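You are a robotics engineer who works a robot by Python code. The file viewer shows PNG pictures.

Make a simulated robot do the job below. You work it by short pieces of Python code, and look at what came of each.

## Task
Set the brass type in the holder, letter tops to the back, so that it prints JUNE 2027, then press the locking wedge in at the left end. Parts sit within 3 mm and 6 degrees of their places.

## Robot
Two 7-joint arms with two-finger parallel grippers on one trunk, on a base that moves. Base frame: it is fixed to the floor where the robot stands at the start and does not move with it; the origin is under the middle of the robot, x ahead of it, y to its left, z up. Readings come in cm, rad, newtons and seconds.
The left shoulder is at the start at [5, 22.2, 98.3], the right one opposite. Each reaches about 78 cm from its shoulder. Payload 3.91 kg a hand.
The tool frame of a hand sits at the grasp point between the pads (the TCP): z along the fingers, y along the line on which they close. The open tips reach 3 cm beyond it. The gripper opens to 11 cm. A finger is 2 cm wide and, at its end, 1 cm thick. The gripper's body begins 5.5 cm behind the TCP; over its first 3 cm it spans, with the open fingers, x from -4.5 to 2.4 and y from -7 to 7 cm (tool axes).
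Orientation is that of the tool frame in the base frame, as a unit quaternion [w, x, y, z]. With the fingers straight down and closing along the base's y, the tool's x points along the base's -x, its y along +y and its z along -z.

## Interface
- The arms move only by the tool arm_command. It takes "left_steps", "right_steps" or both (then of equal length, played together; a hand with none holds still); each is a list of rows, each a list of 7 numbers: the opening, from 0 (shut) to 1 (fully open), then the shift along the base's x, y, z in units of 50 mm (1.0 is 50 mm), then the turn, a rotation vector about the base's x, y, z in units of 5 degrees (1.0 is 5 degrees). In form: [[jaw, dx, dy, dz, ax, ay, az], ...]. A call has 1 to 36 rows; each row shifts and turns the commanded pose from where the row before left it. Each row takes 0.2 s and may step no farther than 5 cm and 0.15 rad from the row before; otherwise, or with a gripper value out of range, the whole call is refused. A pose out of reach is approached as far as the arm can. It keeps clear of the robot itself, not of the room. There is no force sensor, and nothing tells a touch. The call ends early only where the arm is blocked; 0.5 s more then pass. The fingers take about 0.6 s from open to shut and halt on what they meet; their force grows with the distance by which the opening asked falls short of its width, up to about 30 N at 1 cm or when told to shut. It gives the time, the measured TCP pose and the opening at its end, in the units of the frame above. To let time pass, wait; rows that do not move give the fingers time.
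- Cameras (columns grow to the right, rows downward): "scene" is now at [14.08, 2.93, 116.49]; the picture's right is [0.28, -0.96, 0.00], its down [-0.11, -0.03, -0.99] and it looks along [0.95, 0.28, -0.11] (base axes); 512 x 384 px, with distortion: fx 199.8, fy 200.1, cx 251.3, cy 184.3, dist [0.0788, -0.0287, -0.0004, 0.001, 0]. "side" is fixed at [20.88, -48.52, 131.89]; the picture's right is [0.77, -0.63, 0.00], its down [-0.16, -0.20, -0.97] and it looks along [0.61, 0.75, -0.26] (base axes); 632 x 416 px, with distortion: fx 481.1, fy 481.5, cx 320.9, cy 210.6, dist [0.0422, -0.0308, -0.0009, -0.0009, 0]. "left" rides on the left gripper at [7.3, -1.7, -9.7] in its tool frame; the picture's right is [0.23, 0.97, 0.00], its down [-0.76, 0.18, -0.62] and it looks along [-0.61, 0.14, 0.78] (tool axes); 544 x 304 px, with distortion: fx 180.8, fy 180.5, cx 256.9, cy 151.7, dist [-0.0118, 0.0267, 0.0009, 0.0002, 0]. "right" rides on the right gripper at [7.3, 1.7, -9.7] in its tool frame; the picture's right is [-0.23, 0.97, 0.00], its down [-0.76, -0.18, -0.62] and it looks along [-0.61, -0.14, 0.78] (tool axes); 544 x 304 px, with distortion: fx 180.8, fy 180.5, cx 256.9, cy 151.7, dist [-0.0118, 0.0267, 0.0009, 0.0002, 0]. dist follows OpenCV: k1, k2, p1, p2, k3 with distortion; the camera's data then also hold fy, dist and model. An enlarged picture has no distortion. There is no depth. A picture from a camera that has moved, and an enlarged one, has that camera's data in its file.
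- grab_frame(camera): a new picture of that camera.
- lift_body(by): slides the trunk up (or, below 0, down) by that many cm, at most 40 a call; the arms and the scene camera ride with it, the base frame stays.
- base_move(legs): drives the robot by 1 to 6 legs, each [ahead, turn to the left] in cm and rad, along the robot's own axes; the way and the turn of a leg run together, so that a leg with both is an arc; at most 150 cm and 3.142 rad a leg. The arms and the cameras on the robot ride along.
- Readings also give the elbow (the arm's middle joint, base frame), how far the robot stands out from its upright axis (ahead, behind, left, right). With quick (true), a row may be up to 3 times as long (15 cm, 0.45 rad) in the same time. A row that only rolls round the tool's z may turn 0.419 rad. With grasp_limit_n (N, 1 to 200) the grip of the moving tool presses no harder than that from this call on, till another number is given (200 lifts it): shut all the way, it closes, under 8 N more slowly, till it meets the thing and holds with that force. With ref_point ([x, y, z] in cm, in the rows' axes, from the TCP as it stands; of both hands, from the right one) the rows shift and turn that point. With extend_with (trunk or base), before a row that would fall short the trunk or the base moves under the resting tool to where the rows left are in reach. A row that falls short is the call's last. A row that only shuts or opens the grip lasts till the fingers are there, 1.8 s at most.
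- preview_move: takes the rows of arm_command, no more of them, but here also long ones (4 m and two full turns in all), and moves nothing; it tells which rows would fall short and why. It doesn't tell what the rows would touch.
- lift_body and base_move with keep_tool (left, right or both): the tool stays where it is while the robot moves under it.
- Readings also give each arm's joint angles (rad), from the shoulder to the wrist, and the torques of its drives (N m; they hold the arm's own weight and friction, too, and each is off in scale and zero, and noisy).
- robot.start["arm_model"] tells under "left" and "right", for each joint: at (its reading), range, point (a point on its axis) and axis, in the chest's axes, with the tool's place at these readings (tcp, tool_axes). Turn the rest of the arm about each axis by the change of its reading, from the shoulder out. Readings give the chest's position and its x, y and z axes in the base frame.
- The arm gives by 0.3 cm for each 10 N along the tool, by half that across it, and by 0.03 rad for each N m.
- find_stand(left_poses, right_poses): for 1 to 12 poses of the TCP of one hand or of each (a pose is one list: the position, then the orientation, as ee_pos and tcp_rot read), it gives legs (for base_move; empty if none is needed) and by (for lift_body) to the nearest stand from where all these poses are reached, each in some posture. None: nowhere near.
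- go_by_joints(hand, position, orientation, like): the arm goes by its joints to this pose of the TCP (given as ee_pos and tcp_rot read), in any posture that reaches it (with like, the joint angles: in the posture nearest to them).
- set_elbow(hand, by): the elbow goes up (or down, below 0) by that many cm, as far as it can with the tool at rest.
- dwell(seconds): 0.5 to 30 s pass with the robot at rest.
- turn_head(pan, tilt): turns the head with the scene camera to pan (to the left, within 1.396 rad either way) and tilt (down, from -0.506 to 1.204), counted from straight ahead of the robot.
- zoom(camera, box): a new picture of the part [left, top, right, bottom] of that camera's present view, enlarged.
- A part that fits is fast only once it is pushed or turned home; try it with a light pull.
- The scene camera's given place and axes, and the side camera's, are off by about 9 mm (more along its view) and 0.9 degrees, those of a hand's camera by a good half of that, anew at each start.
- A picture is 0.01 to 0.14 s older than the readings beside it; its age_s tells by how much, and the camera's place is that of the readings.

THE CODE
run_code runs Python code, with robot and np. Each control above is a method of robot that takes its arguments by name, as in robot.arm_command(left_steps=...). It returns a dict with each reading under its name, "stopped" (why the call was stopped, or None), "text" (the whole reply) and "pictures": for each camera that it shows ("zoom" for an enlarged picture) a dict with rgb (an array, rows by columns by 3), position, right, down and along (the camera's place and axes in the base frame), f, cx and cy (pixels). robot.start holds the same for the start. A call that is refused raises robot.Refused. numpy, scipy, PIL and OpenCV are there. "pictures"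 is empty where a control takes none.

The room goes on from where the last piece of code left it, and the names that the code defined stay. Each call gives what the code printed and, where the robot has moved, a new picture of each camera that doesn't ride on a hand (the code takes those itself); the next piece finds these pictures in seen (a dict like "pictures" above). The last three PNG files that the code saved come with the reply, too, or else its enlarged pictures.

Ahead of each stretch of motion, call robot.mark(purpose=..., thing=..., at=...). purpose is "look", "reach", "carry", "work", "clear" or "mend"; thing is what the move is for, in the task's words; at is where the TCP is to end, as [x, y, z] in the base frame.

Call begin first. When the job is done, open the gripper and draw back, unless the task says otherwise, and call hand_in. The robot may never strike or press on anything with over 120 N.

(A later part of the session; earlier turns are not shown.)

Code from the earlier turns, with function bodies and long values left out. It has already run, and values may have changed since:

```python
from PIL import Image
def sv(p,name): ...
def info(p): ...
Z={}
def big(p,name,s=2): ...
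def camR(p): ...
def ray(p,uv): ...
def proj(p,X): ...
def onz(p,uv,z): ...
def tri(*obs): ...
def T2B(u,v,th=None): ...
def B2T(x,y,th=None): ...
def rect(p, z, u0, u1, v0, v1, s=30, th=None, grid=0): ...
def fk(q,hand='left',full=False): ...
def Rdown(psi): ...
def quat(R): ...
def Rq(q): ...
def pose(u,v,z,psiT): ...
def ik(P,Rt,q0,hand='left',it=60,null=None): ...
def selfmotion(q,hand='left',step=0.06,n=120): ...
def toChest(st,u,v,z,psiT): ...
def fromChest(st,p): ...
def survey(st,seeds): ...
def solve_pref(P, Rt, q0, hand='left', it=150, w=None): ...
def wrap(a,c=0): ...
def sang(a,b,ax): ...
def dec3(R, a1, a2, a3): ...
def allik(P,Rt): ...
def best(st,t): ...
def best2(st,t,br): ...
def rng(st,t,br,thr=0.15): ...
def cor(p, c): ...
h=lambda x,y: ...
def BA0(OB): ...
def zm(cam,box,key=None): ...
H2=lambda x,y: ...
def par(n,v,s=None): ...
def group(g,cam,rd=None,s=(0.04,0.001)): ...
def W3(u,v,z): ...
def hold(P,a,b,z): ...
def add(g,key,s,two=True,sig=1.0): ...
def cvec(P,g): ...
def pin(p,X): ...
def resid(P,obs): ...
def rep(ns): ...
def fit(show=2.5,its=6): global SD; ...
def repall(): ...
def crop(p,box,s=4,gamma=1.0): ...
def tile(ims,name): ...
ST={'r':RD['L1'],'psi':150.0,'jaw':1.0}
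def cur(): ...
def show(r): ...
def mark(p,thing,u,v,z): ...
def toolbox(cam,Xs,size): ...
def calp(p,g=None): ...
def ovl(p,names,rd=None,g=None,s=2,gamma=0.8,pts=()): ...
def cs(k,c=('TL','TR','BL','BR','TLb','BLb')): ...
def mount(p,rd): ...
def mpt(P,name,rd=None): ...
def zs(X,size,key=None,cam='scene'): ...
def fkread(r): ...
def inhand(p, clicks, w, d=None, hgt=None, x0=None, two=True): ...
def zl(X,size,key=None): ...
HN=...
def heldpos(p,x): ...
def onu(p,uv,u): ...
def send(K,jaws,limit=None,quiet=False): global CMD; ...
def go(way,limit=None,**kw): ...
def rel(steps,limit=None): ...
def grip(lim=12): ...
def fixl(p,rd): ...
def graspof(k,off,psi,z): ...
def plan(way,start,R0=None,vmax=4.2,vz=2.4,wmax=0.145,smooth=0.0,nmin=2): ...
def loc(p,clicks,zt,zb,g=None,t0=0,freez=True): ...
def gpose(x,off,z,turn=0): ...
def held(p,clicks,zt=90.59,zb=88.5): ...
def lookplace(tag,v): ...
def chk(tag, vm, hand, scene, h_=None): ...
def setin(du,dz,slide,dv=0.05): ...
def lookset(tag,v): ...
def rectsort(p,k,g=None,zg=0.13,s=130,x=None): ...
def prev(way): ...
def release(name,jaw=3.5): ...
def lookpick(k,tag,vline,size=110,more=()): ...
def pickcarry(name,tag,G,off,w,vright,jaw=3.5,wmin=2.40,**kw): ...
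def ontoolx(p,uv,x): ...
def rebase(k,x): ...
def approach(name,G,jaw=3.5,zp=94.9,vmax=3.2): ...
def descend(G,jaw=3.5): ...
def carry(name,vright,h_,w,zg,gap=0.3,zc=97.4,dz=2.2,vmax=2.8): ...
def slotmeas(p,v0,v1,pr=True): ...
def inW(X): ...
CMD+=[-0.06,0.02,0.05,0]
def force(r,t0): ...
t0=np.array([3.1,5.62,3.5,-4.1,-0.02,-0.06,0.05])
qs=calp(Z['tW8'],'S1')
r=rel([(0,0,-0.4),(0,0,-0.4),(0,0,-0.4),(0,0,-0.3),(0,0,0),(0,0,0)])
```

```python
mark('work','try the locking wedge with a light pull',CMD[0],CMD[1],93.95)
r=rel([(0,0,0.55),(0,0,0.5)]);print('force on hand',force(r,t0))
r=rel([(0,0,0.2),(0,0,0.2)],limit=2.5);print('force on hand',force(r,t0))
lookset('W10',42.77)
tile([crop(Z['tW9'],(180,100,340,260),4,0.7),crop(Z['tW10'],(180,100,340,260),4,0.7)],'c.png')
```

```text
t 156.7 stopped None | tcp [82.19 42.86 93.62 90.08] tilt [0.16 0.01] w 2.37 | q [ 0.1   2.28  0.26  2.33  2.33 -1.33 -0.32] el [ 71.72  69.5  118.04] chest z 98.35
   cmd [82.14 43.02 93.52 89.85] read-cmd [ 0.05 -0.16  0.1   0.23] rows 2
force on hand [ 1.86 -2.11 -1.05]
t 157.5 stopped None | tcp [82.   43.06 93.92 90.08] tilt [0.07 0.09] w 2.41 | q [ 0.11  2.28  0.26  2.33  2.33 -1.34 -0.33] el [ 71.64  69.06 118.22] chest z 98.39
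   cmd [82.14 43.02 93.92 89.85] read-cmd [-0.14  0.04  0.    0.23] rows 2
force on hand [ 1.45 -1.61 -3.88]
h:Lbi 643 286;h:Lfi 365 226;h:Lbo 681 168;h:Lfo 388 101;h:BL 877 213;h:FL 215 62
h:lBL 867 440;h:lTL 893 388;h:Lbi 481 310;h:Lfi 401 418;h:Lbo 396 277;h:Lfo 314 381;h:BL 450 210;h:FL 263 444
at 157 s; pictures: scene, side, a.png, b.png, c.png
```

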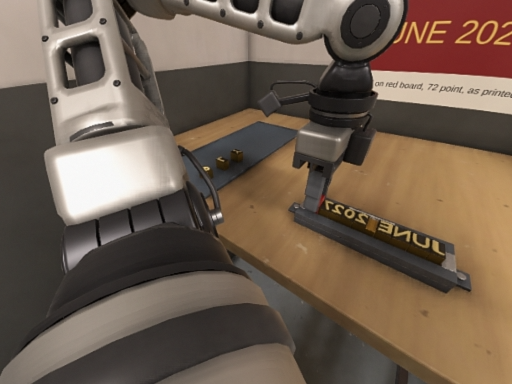

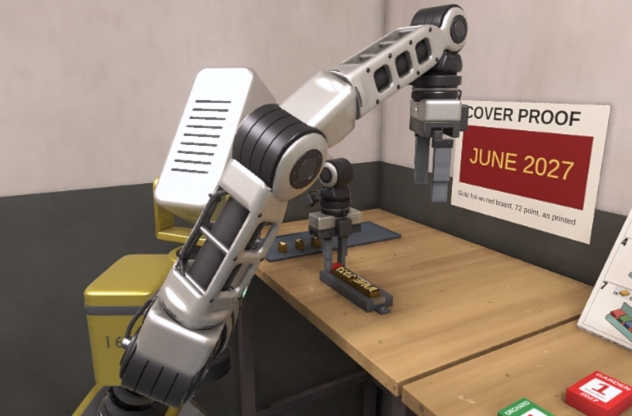

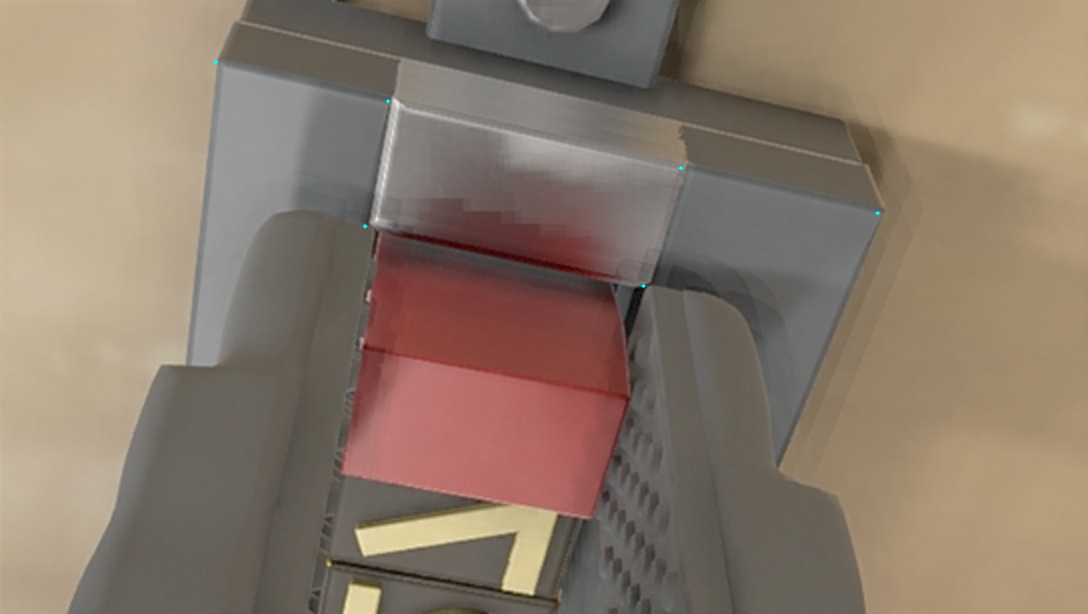

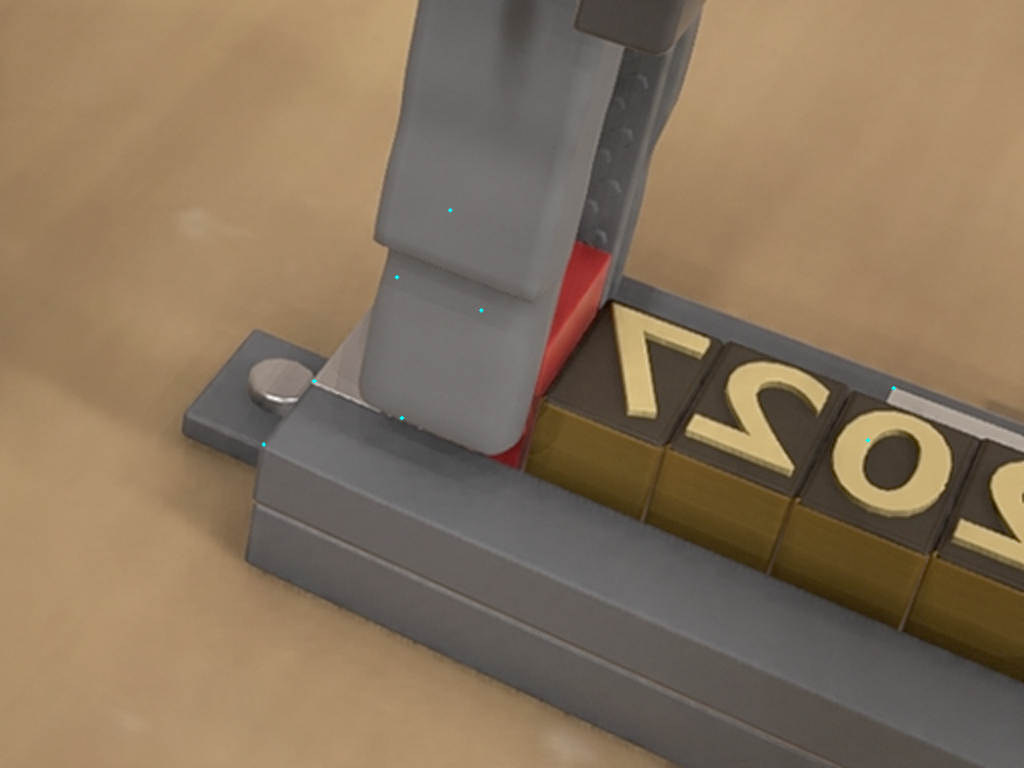

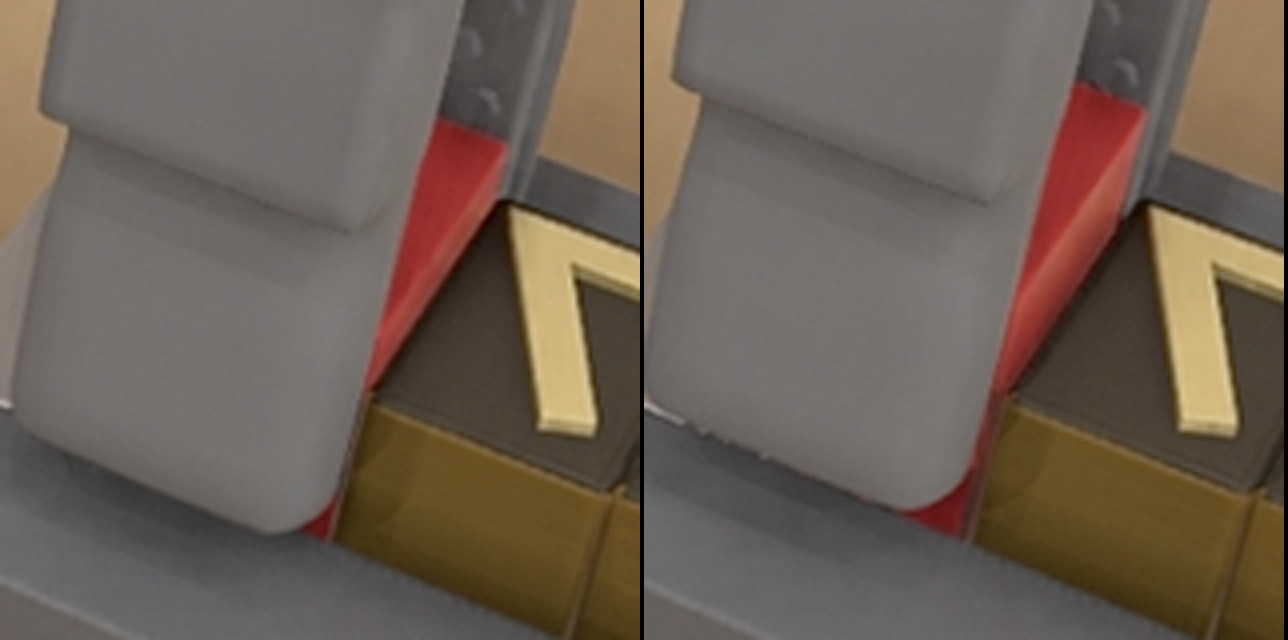

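```python
qs=calp(Z['tW10'],'S1');w=onu(qs,H2(609,255),83.32);print('top back R',w)
dv=float(np.clip(42.04-w[1],0,0.12))
mark('work','press the locking wedge home',CMD[0],CMD[1]+dv,94.8)
r=rel([(0.02,dv,-0.17),(0,0,-0.18)])
r=rel([(0,0,0,0,3.2)],limit=200)
r=rel([(0,0,0.7),(0,0,0.7),(0,0,0.3)])
r=rel([(0,0,0,0,0)],limit=12);t1=np.array(r['left_joint torques'])
lookset('W11',42.77)
```

```text
top back R [83.32 42.04 92.03]
t 158.1 stopped None | tcp [82.22 42.89 93.84 90.08] tilt [0.16 0.01] w 2.41 | q [ 0.1   2.28  0.26  2.33  2.33 -1.33 -0.32] el [ 71.85  69.41 117.89] chest z 98.4
   cmd [82.16 43.02 93.57 89.85] read-cmd [ 0.06 -0.13  0.27  0.23] rows 2
t 158.7 stopped None | tcp [82.12 42.97 93.63 90.08] tilt [0.16 0.01] w 3.23 | q [ 0.1   2.28  0.26  2.33  2.32 -1.33 -0.32] el [ 71.85  69.41 117.89] chest z 98.39
   cmd [82.16 43.02 93.57 89.85] read-cmd [-0.04 -0.05  0.06  0.23] rows 1
t 159.6 stopped None | tcp [82.14 42.85 95.28 90.08] tilt [0.15 0.17] w 3.23 | q [ 0.12  2.29  0.29  2.29  2.37 -1.38 -0.34] el [ 71.2  69.3 118.3] chest z 98.4
   cmd [82.16 43.02 95.27 89.85] read-cmd [-0.02 -0.17  0.01  0.23] rows 3
t 161.4 stopped None | tcp [82.14 42.85 95.3  90.08] tilt [0.15 0.17] w 0.08 | q [ 0.12  2.29  0.29  2.29  2.37 -1.38 -0.34] el [ 71.2  69.3 118.3] chest z 98.4
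   cmd [82.16 43.02 95.27 89.85] read-cmd [-0.02 -0.17  0.03  0.23] rows 1
h:Lbi 641 307;h:Lfi 381 249;h:Lbo 676 194;h:Lfo 403 130;h:BL 860 236;h:FL 243 93
h:lBL 867 440;h:lTL 893 388;h:Lbi 481 310;h:Lfi 401 418;h:Lbo 396 277;h:Lfo 314 381;h:BL 450 210;h:FL 263 444
at 161 s; pictures: scene, side, a.png, b.png
```

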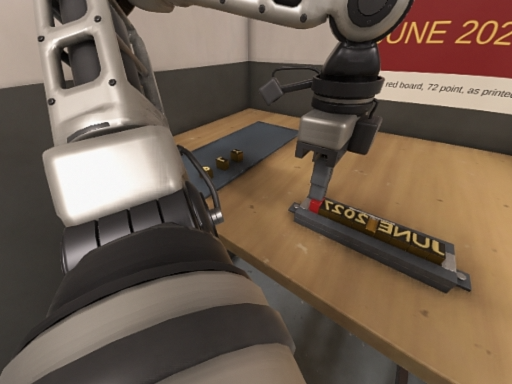

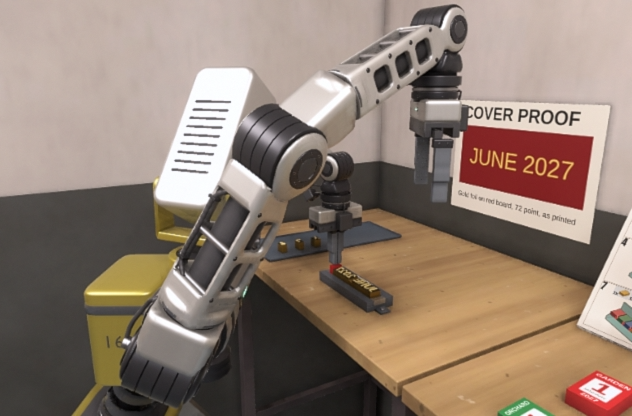

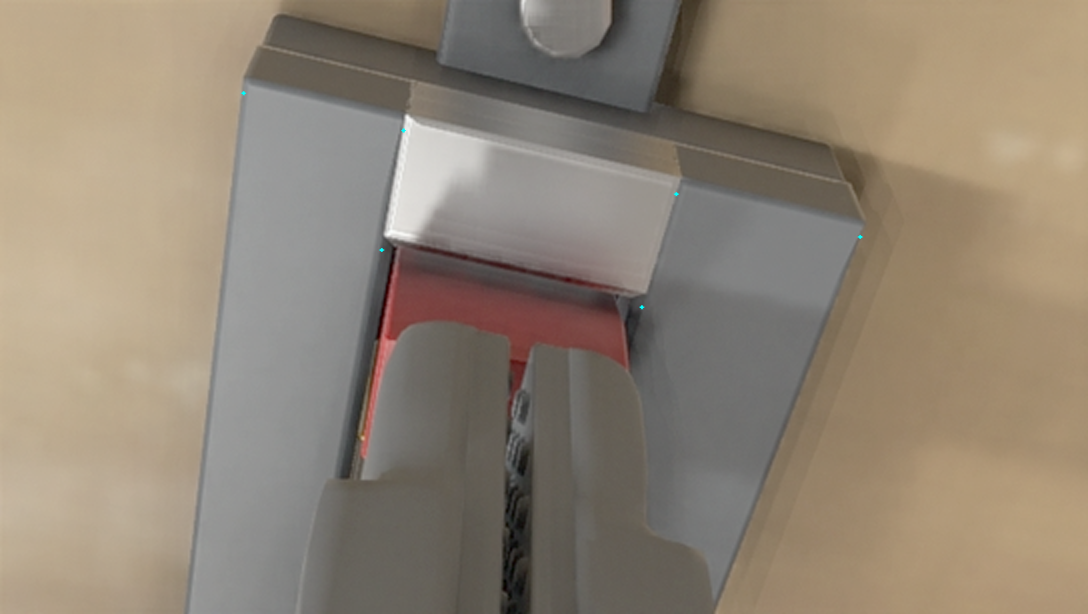

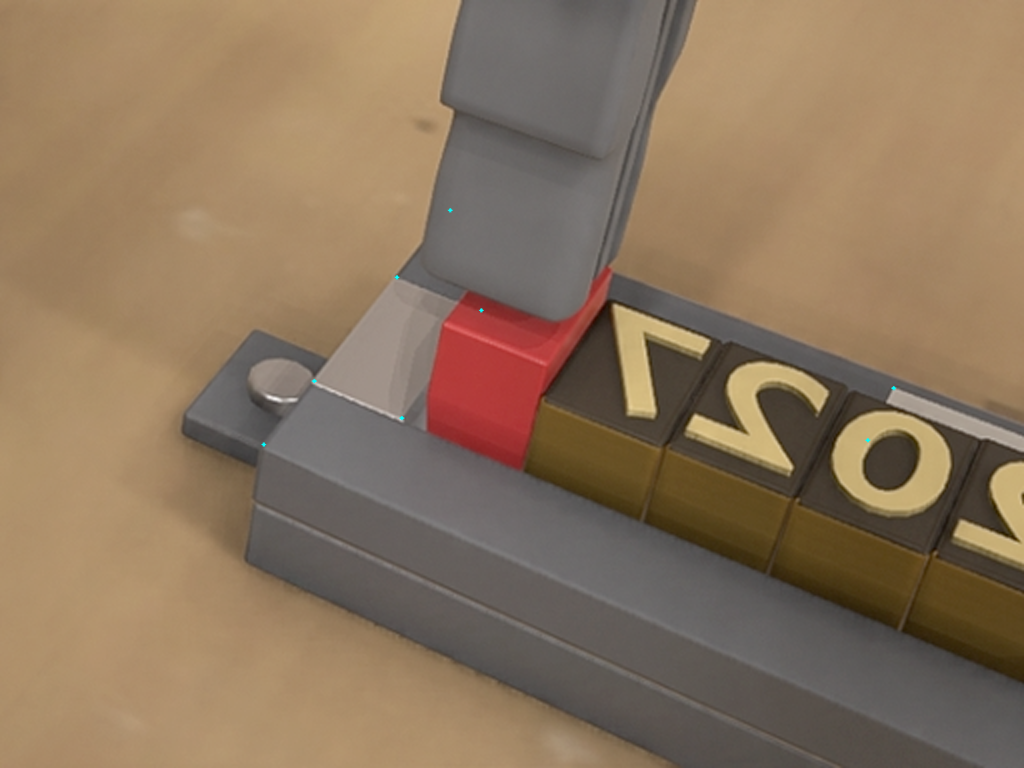

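```python
x=loc(Z['tW11'],'TR 611 269;BL 443 324;BR 546 366',91.82,89.22,'S1')
r=rel([(0,0.08,-0.35),(0,0,-0.45),(0,0,-0.45),(0,0,-0.45),(0,0,-0.4),(0,0,-0.35),(0,0,0),(0,0,0)]);print('force on hand',force(r,t1))
p2=zs(W3(82.1,42.77,90.8),86,'tW12');Image.fromarray(ovl(p2,HN,rd=ST['r'],g='S1',gamma=0.7)).save('b.png')
```

```text
u 82.127 v 42.667 t -0.04 w 1.387 d 2.442 dz -0.005 res [ 0.4 -0.4 -0.2  0.5 -0.1 -0.2]
t 163.1 stopped None | tcp [82.11 43.02 94.87 89.92] tilt [0.56 0.12] w 0.08 | q [ 0.11  2.27  0.28  2.31  2.34 -1.37 -0.33] el [ 71.58  69.68 118.05] chest z 98.27
   cmd [82.16 43.1  92.82 89.85] read-cmd [-0.05 -0.08  2.05  0.07] rows 8
force on hand [-2.38  9.65 48.36]
h:lBL 859 440;h:lTL 885 389;h:Lbi 475 311;h:Lfi 396 418;h:Lbo 391 278;h:Lfo 309 381;h:BL 444 212;h:FL 259 444
at 163 s; pictures: scene, side, b.png
```

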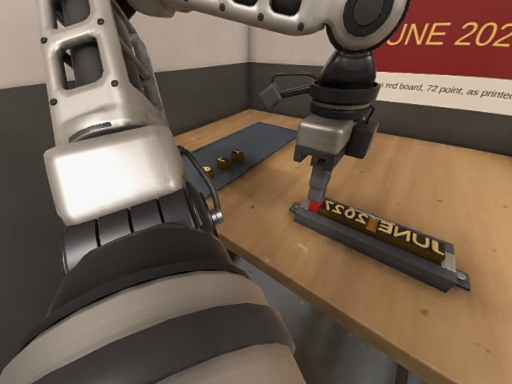

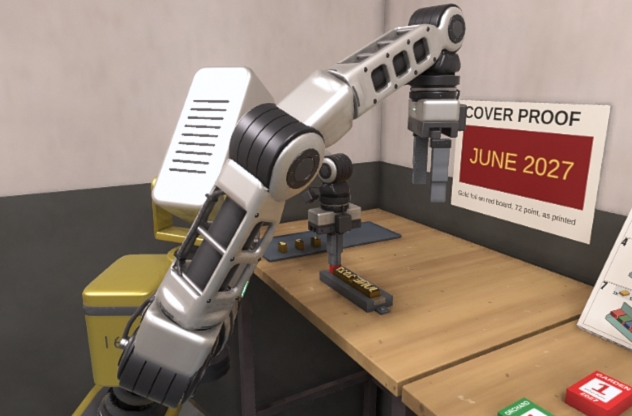

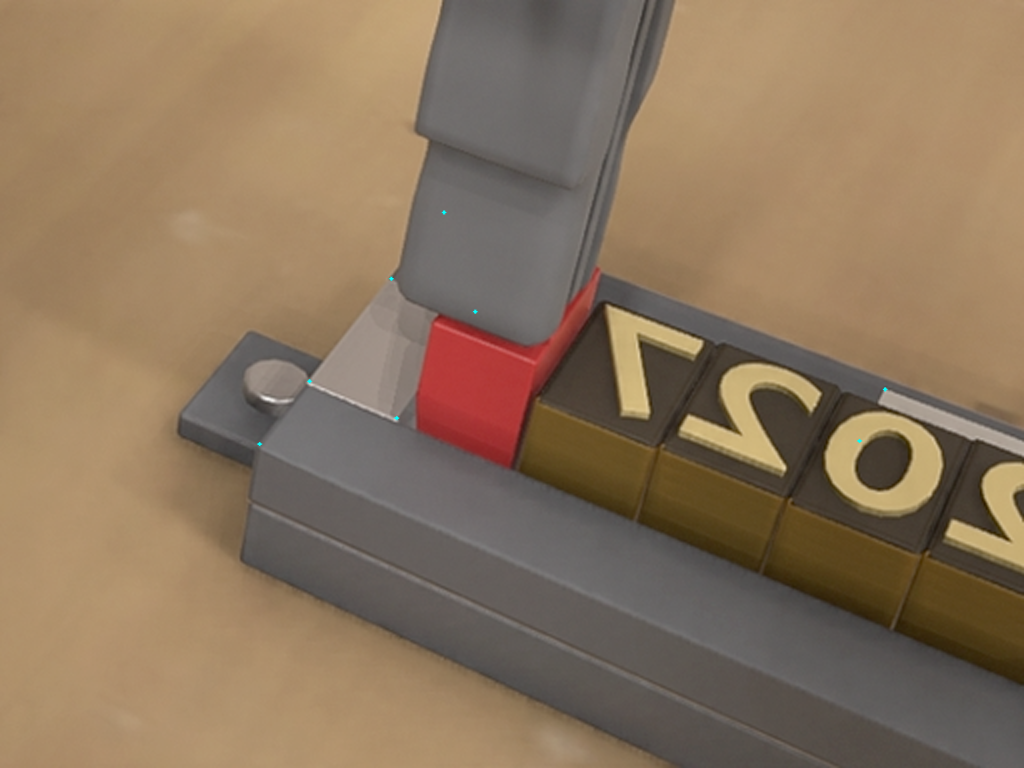

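```python
mark('clear','locking wedge',83.5,42,106)
r=go([(CMD[0],CMD[1],96.5,CMD[3],0),(82.6,42.8,100,CMD[3],5),(83.5,42,106,CMD[3],11)],limit=200,smooth=0.3,vz=2.0)
F1=zs(W3(82.1,40.3,90.8),90,'F1');F2=zs(W3(82.1,31,90.8),100,'F2')
Image.fromarray(ovl(F1,HN,g='S1',gamma=0.7)).save('a.png');Image.fromarray(ovl(F2,HN,g='S1',gamma=0.7)).save('b.png')
F3=zs(W3(82.1,35.5,90.8),200,'F3');im=rect(calp(F3,'S1'),91.45,78.5,86,25.5,45.5,55)
Image.fromarray(np.vstack([im,im[:,::-1]])).save('c.png')
```

```text
t 165.5 stopped None | tcp [ 83.35  41.89 105.98  89.92] tilt [0.06 0.25] w 10.98 | q [ 0.06  2.35  0.54  1.96  2.51 -1.7  -0.4 ] el [ 71.32  67.59 120.  ] chest z 98.27
   cmd [ 83.5   42.   106.    89.85] read-cmd [-0.15 -0.11 -0.02  0.07] rows 9
h:lBL 677 367;h:lTL 702 317;h:Lbi 307 242;h:Lfi 231 345;h:Lbo 226 210;h:Lfo 147 310;h:BL 277 146;h:FL 98 371
h:Rbi 808 442;h:Rfi 810 606;h:Rbo 939 494;h:Rfo 951 666;h:BR 931 387;h:lBR 351 242;h:lTR 363 186;h:Rfl 756 493;h:Rff 755 642
at 166 s; pictures: scene, side, a.png, b.png, c.png
```

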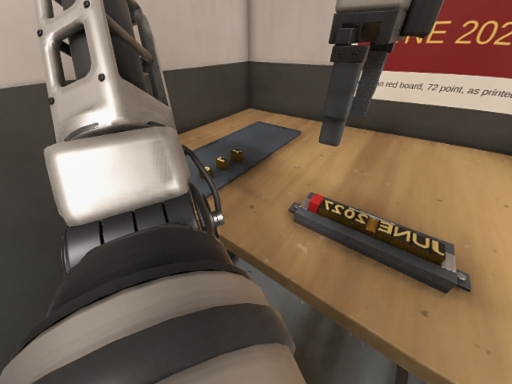

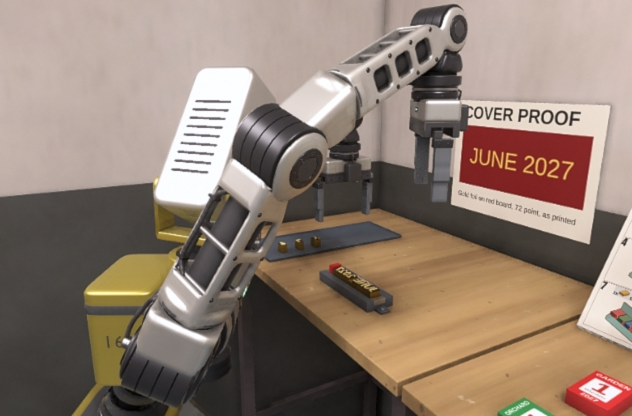

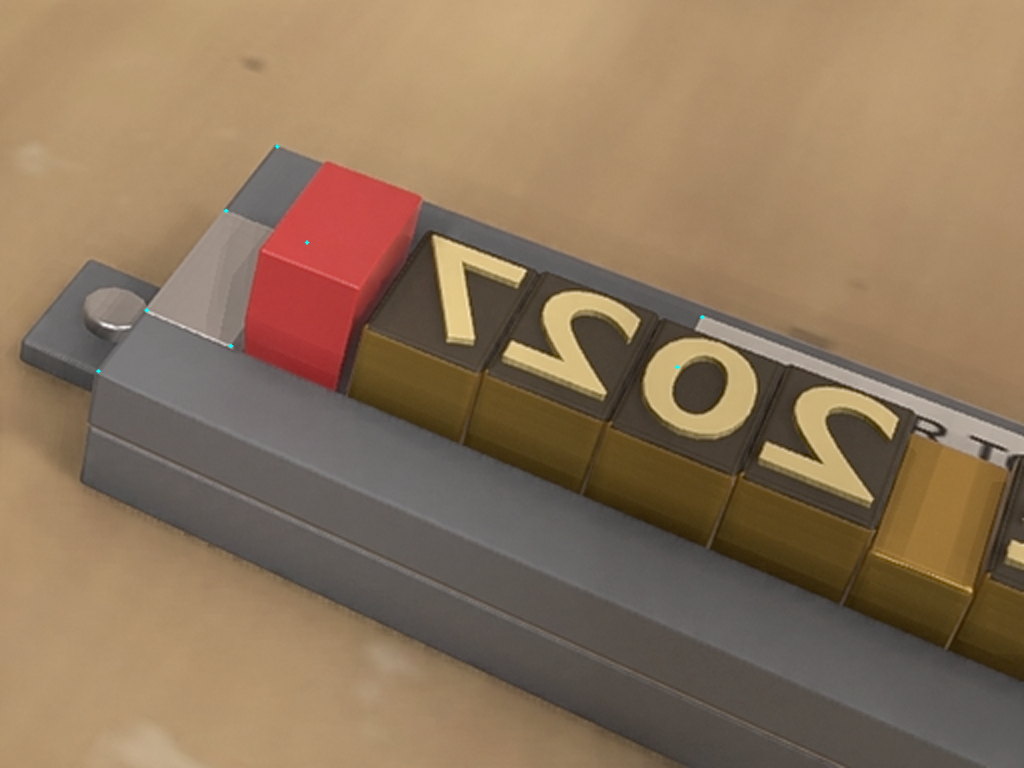

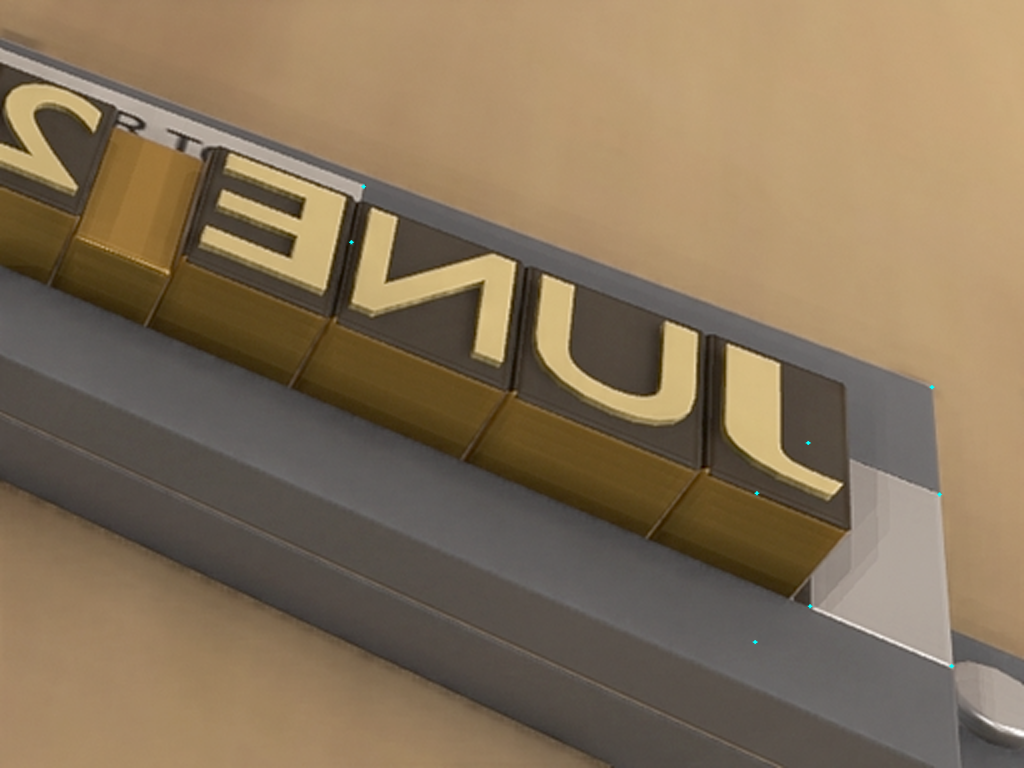

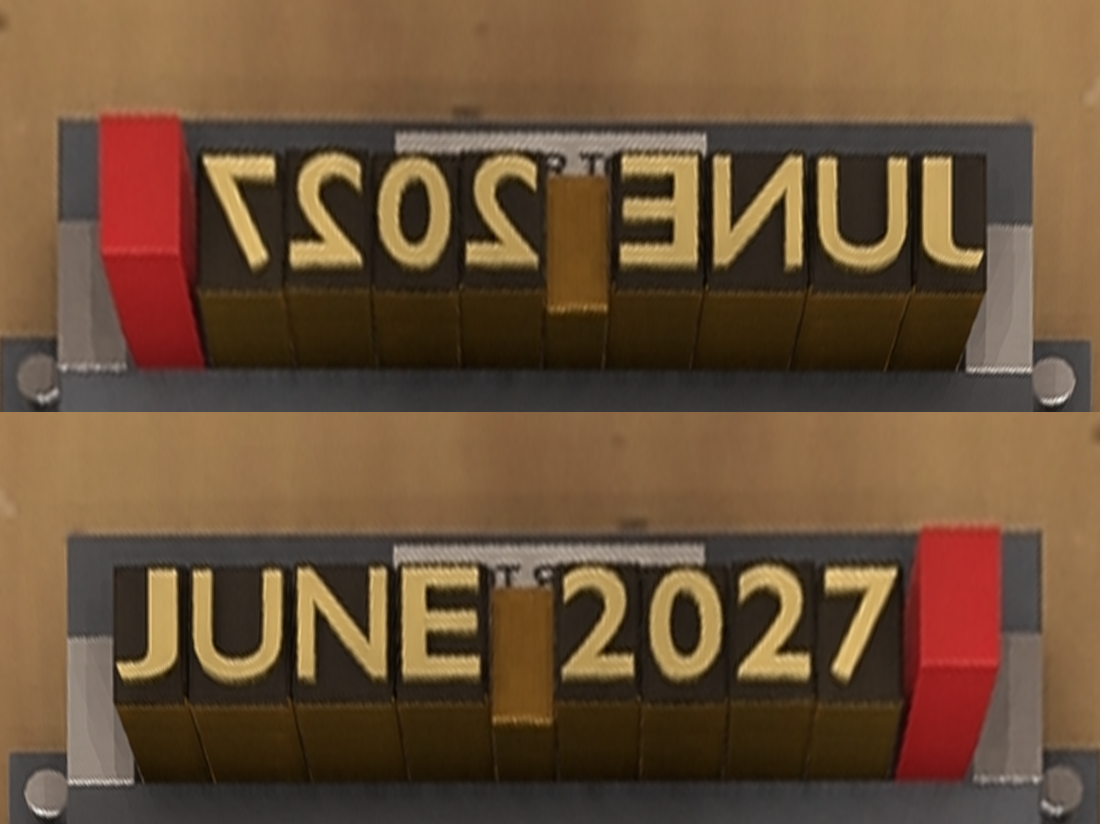

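```python
qs=calp(F1,'S1')
x=loc(F1,'TL 327 162;TR 422 198;BL 263 251;BR 360 290',91.82,89.22,'S1')
uF=x[0]-1.21
for n,uv in(('top FL',(263,251)),('top FR',(360,290)),('rail R',(335,391)),('rail L',(245,351)),('break L',(248,310))):print(n,onu(qs,H2(*uv),uF))
print('7',onu(qs,H2(366,327),80.88),onu(qs,H2(349,397),80.88))
pl=zl(W3(82.1,42.5,90.8),91,'F4');big(pl,'a.png')
pd=zs(W3(82.1,42,90.5),105,'F5',cam='side');Image.fromarray(crop(pd,(216,120,416,280),5,0.7)).save('b.png')
pt_=zs(W3(85,65,89.5),105,'F6',cam='side');Image.fromarray(ovl(pt_,cs('L',('TL','TR','BL','BR'))+cs('Y',('TL','TR','BL','BR')),g='D')).save('c.png')
```

```text
u 82.165 v 42.808 t 0.40 w 1.380 d 2.435 dz -0.005 res [ 0.4  0.2  0.1 -0.7 -0.6  0.4  0.2  0. ]
top FL [80.95 43.48 91.82]
top FR [80.95 42.11 91.81]
rail R [80.95 42.11 89.97]
rail L [80.95 43.44 90.  ]
break L [80.95 43.51 90.73]
7 [80.88 41.9  91.31] [80.88 41.89 90.03]
L:TL 709 393;L:TR 649 404;L:BL 658 363;L:BR 598 373;Y:TL 911 360;Y:TR 838 371;Y:BL 863 329;Y:BR 791 340
at 166 s; pictures: a.png, b.png, c.png
```

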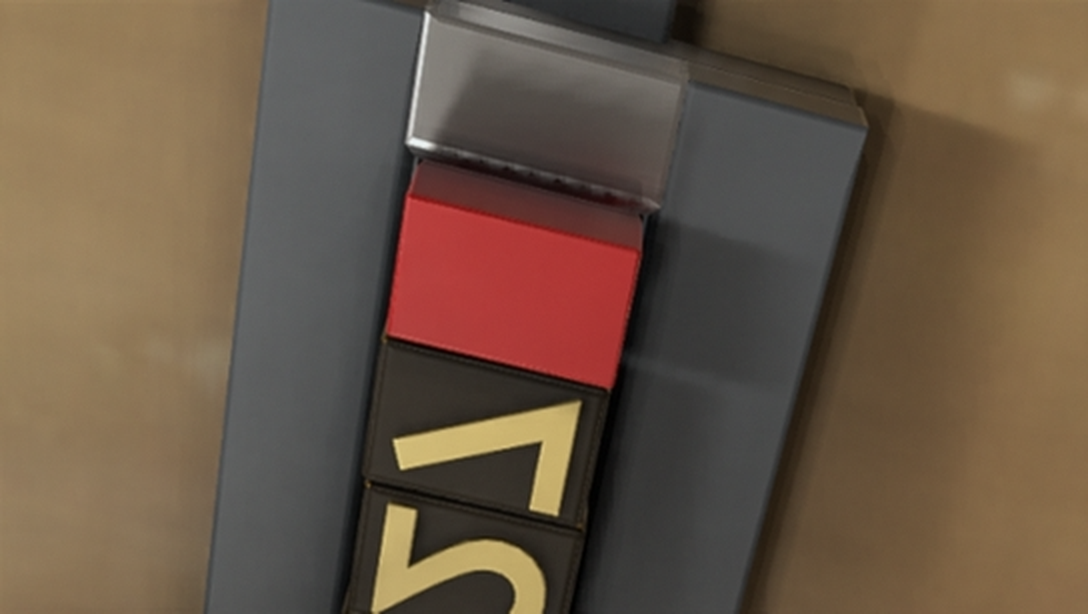

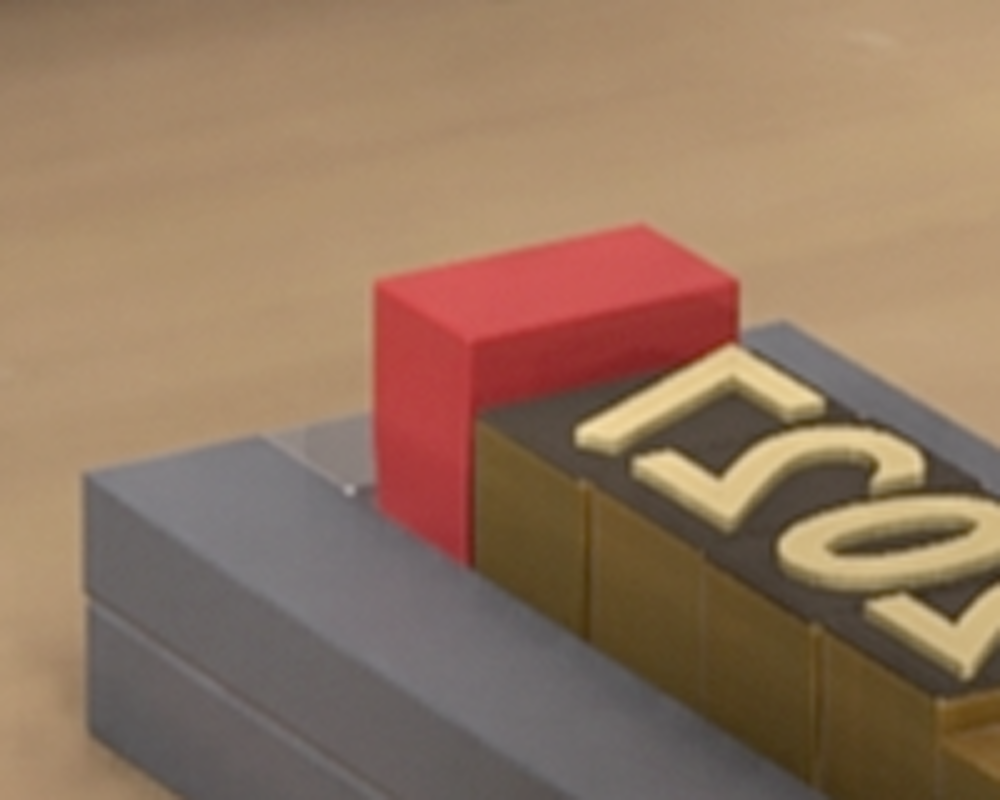

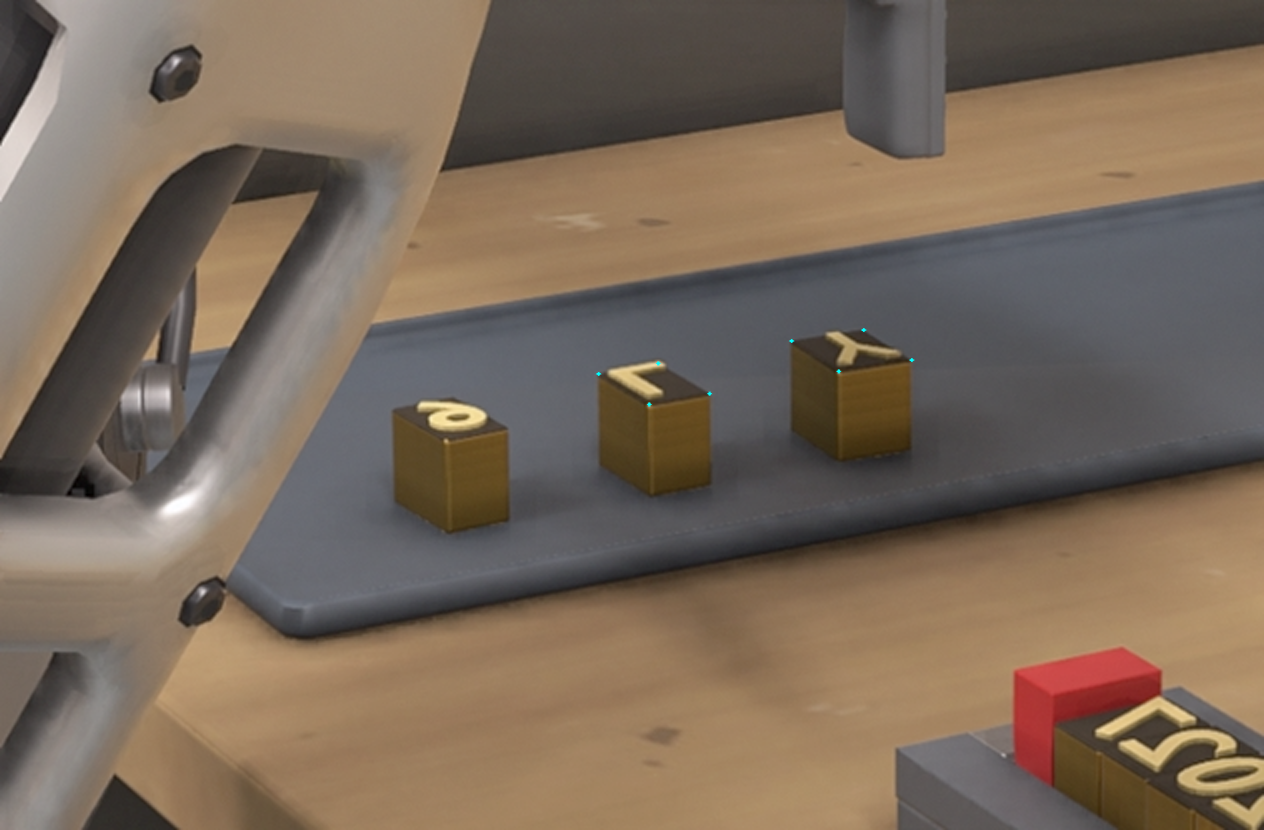

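Request:
hand_in()

```text
Handed in.
```

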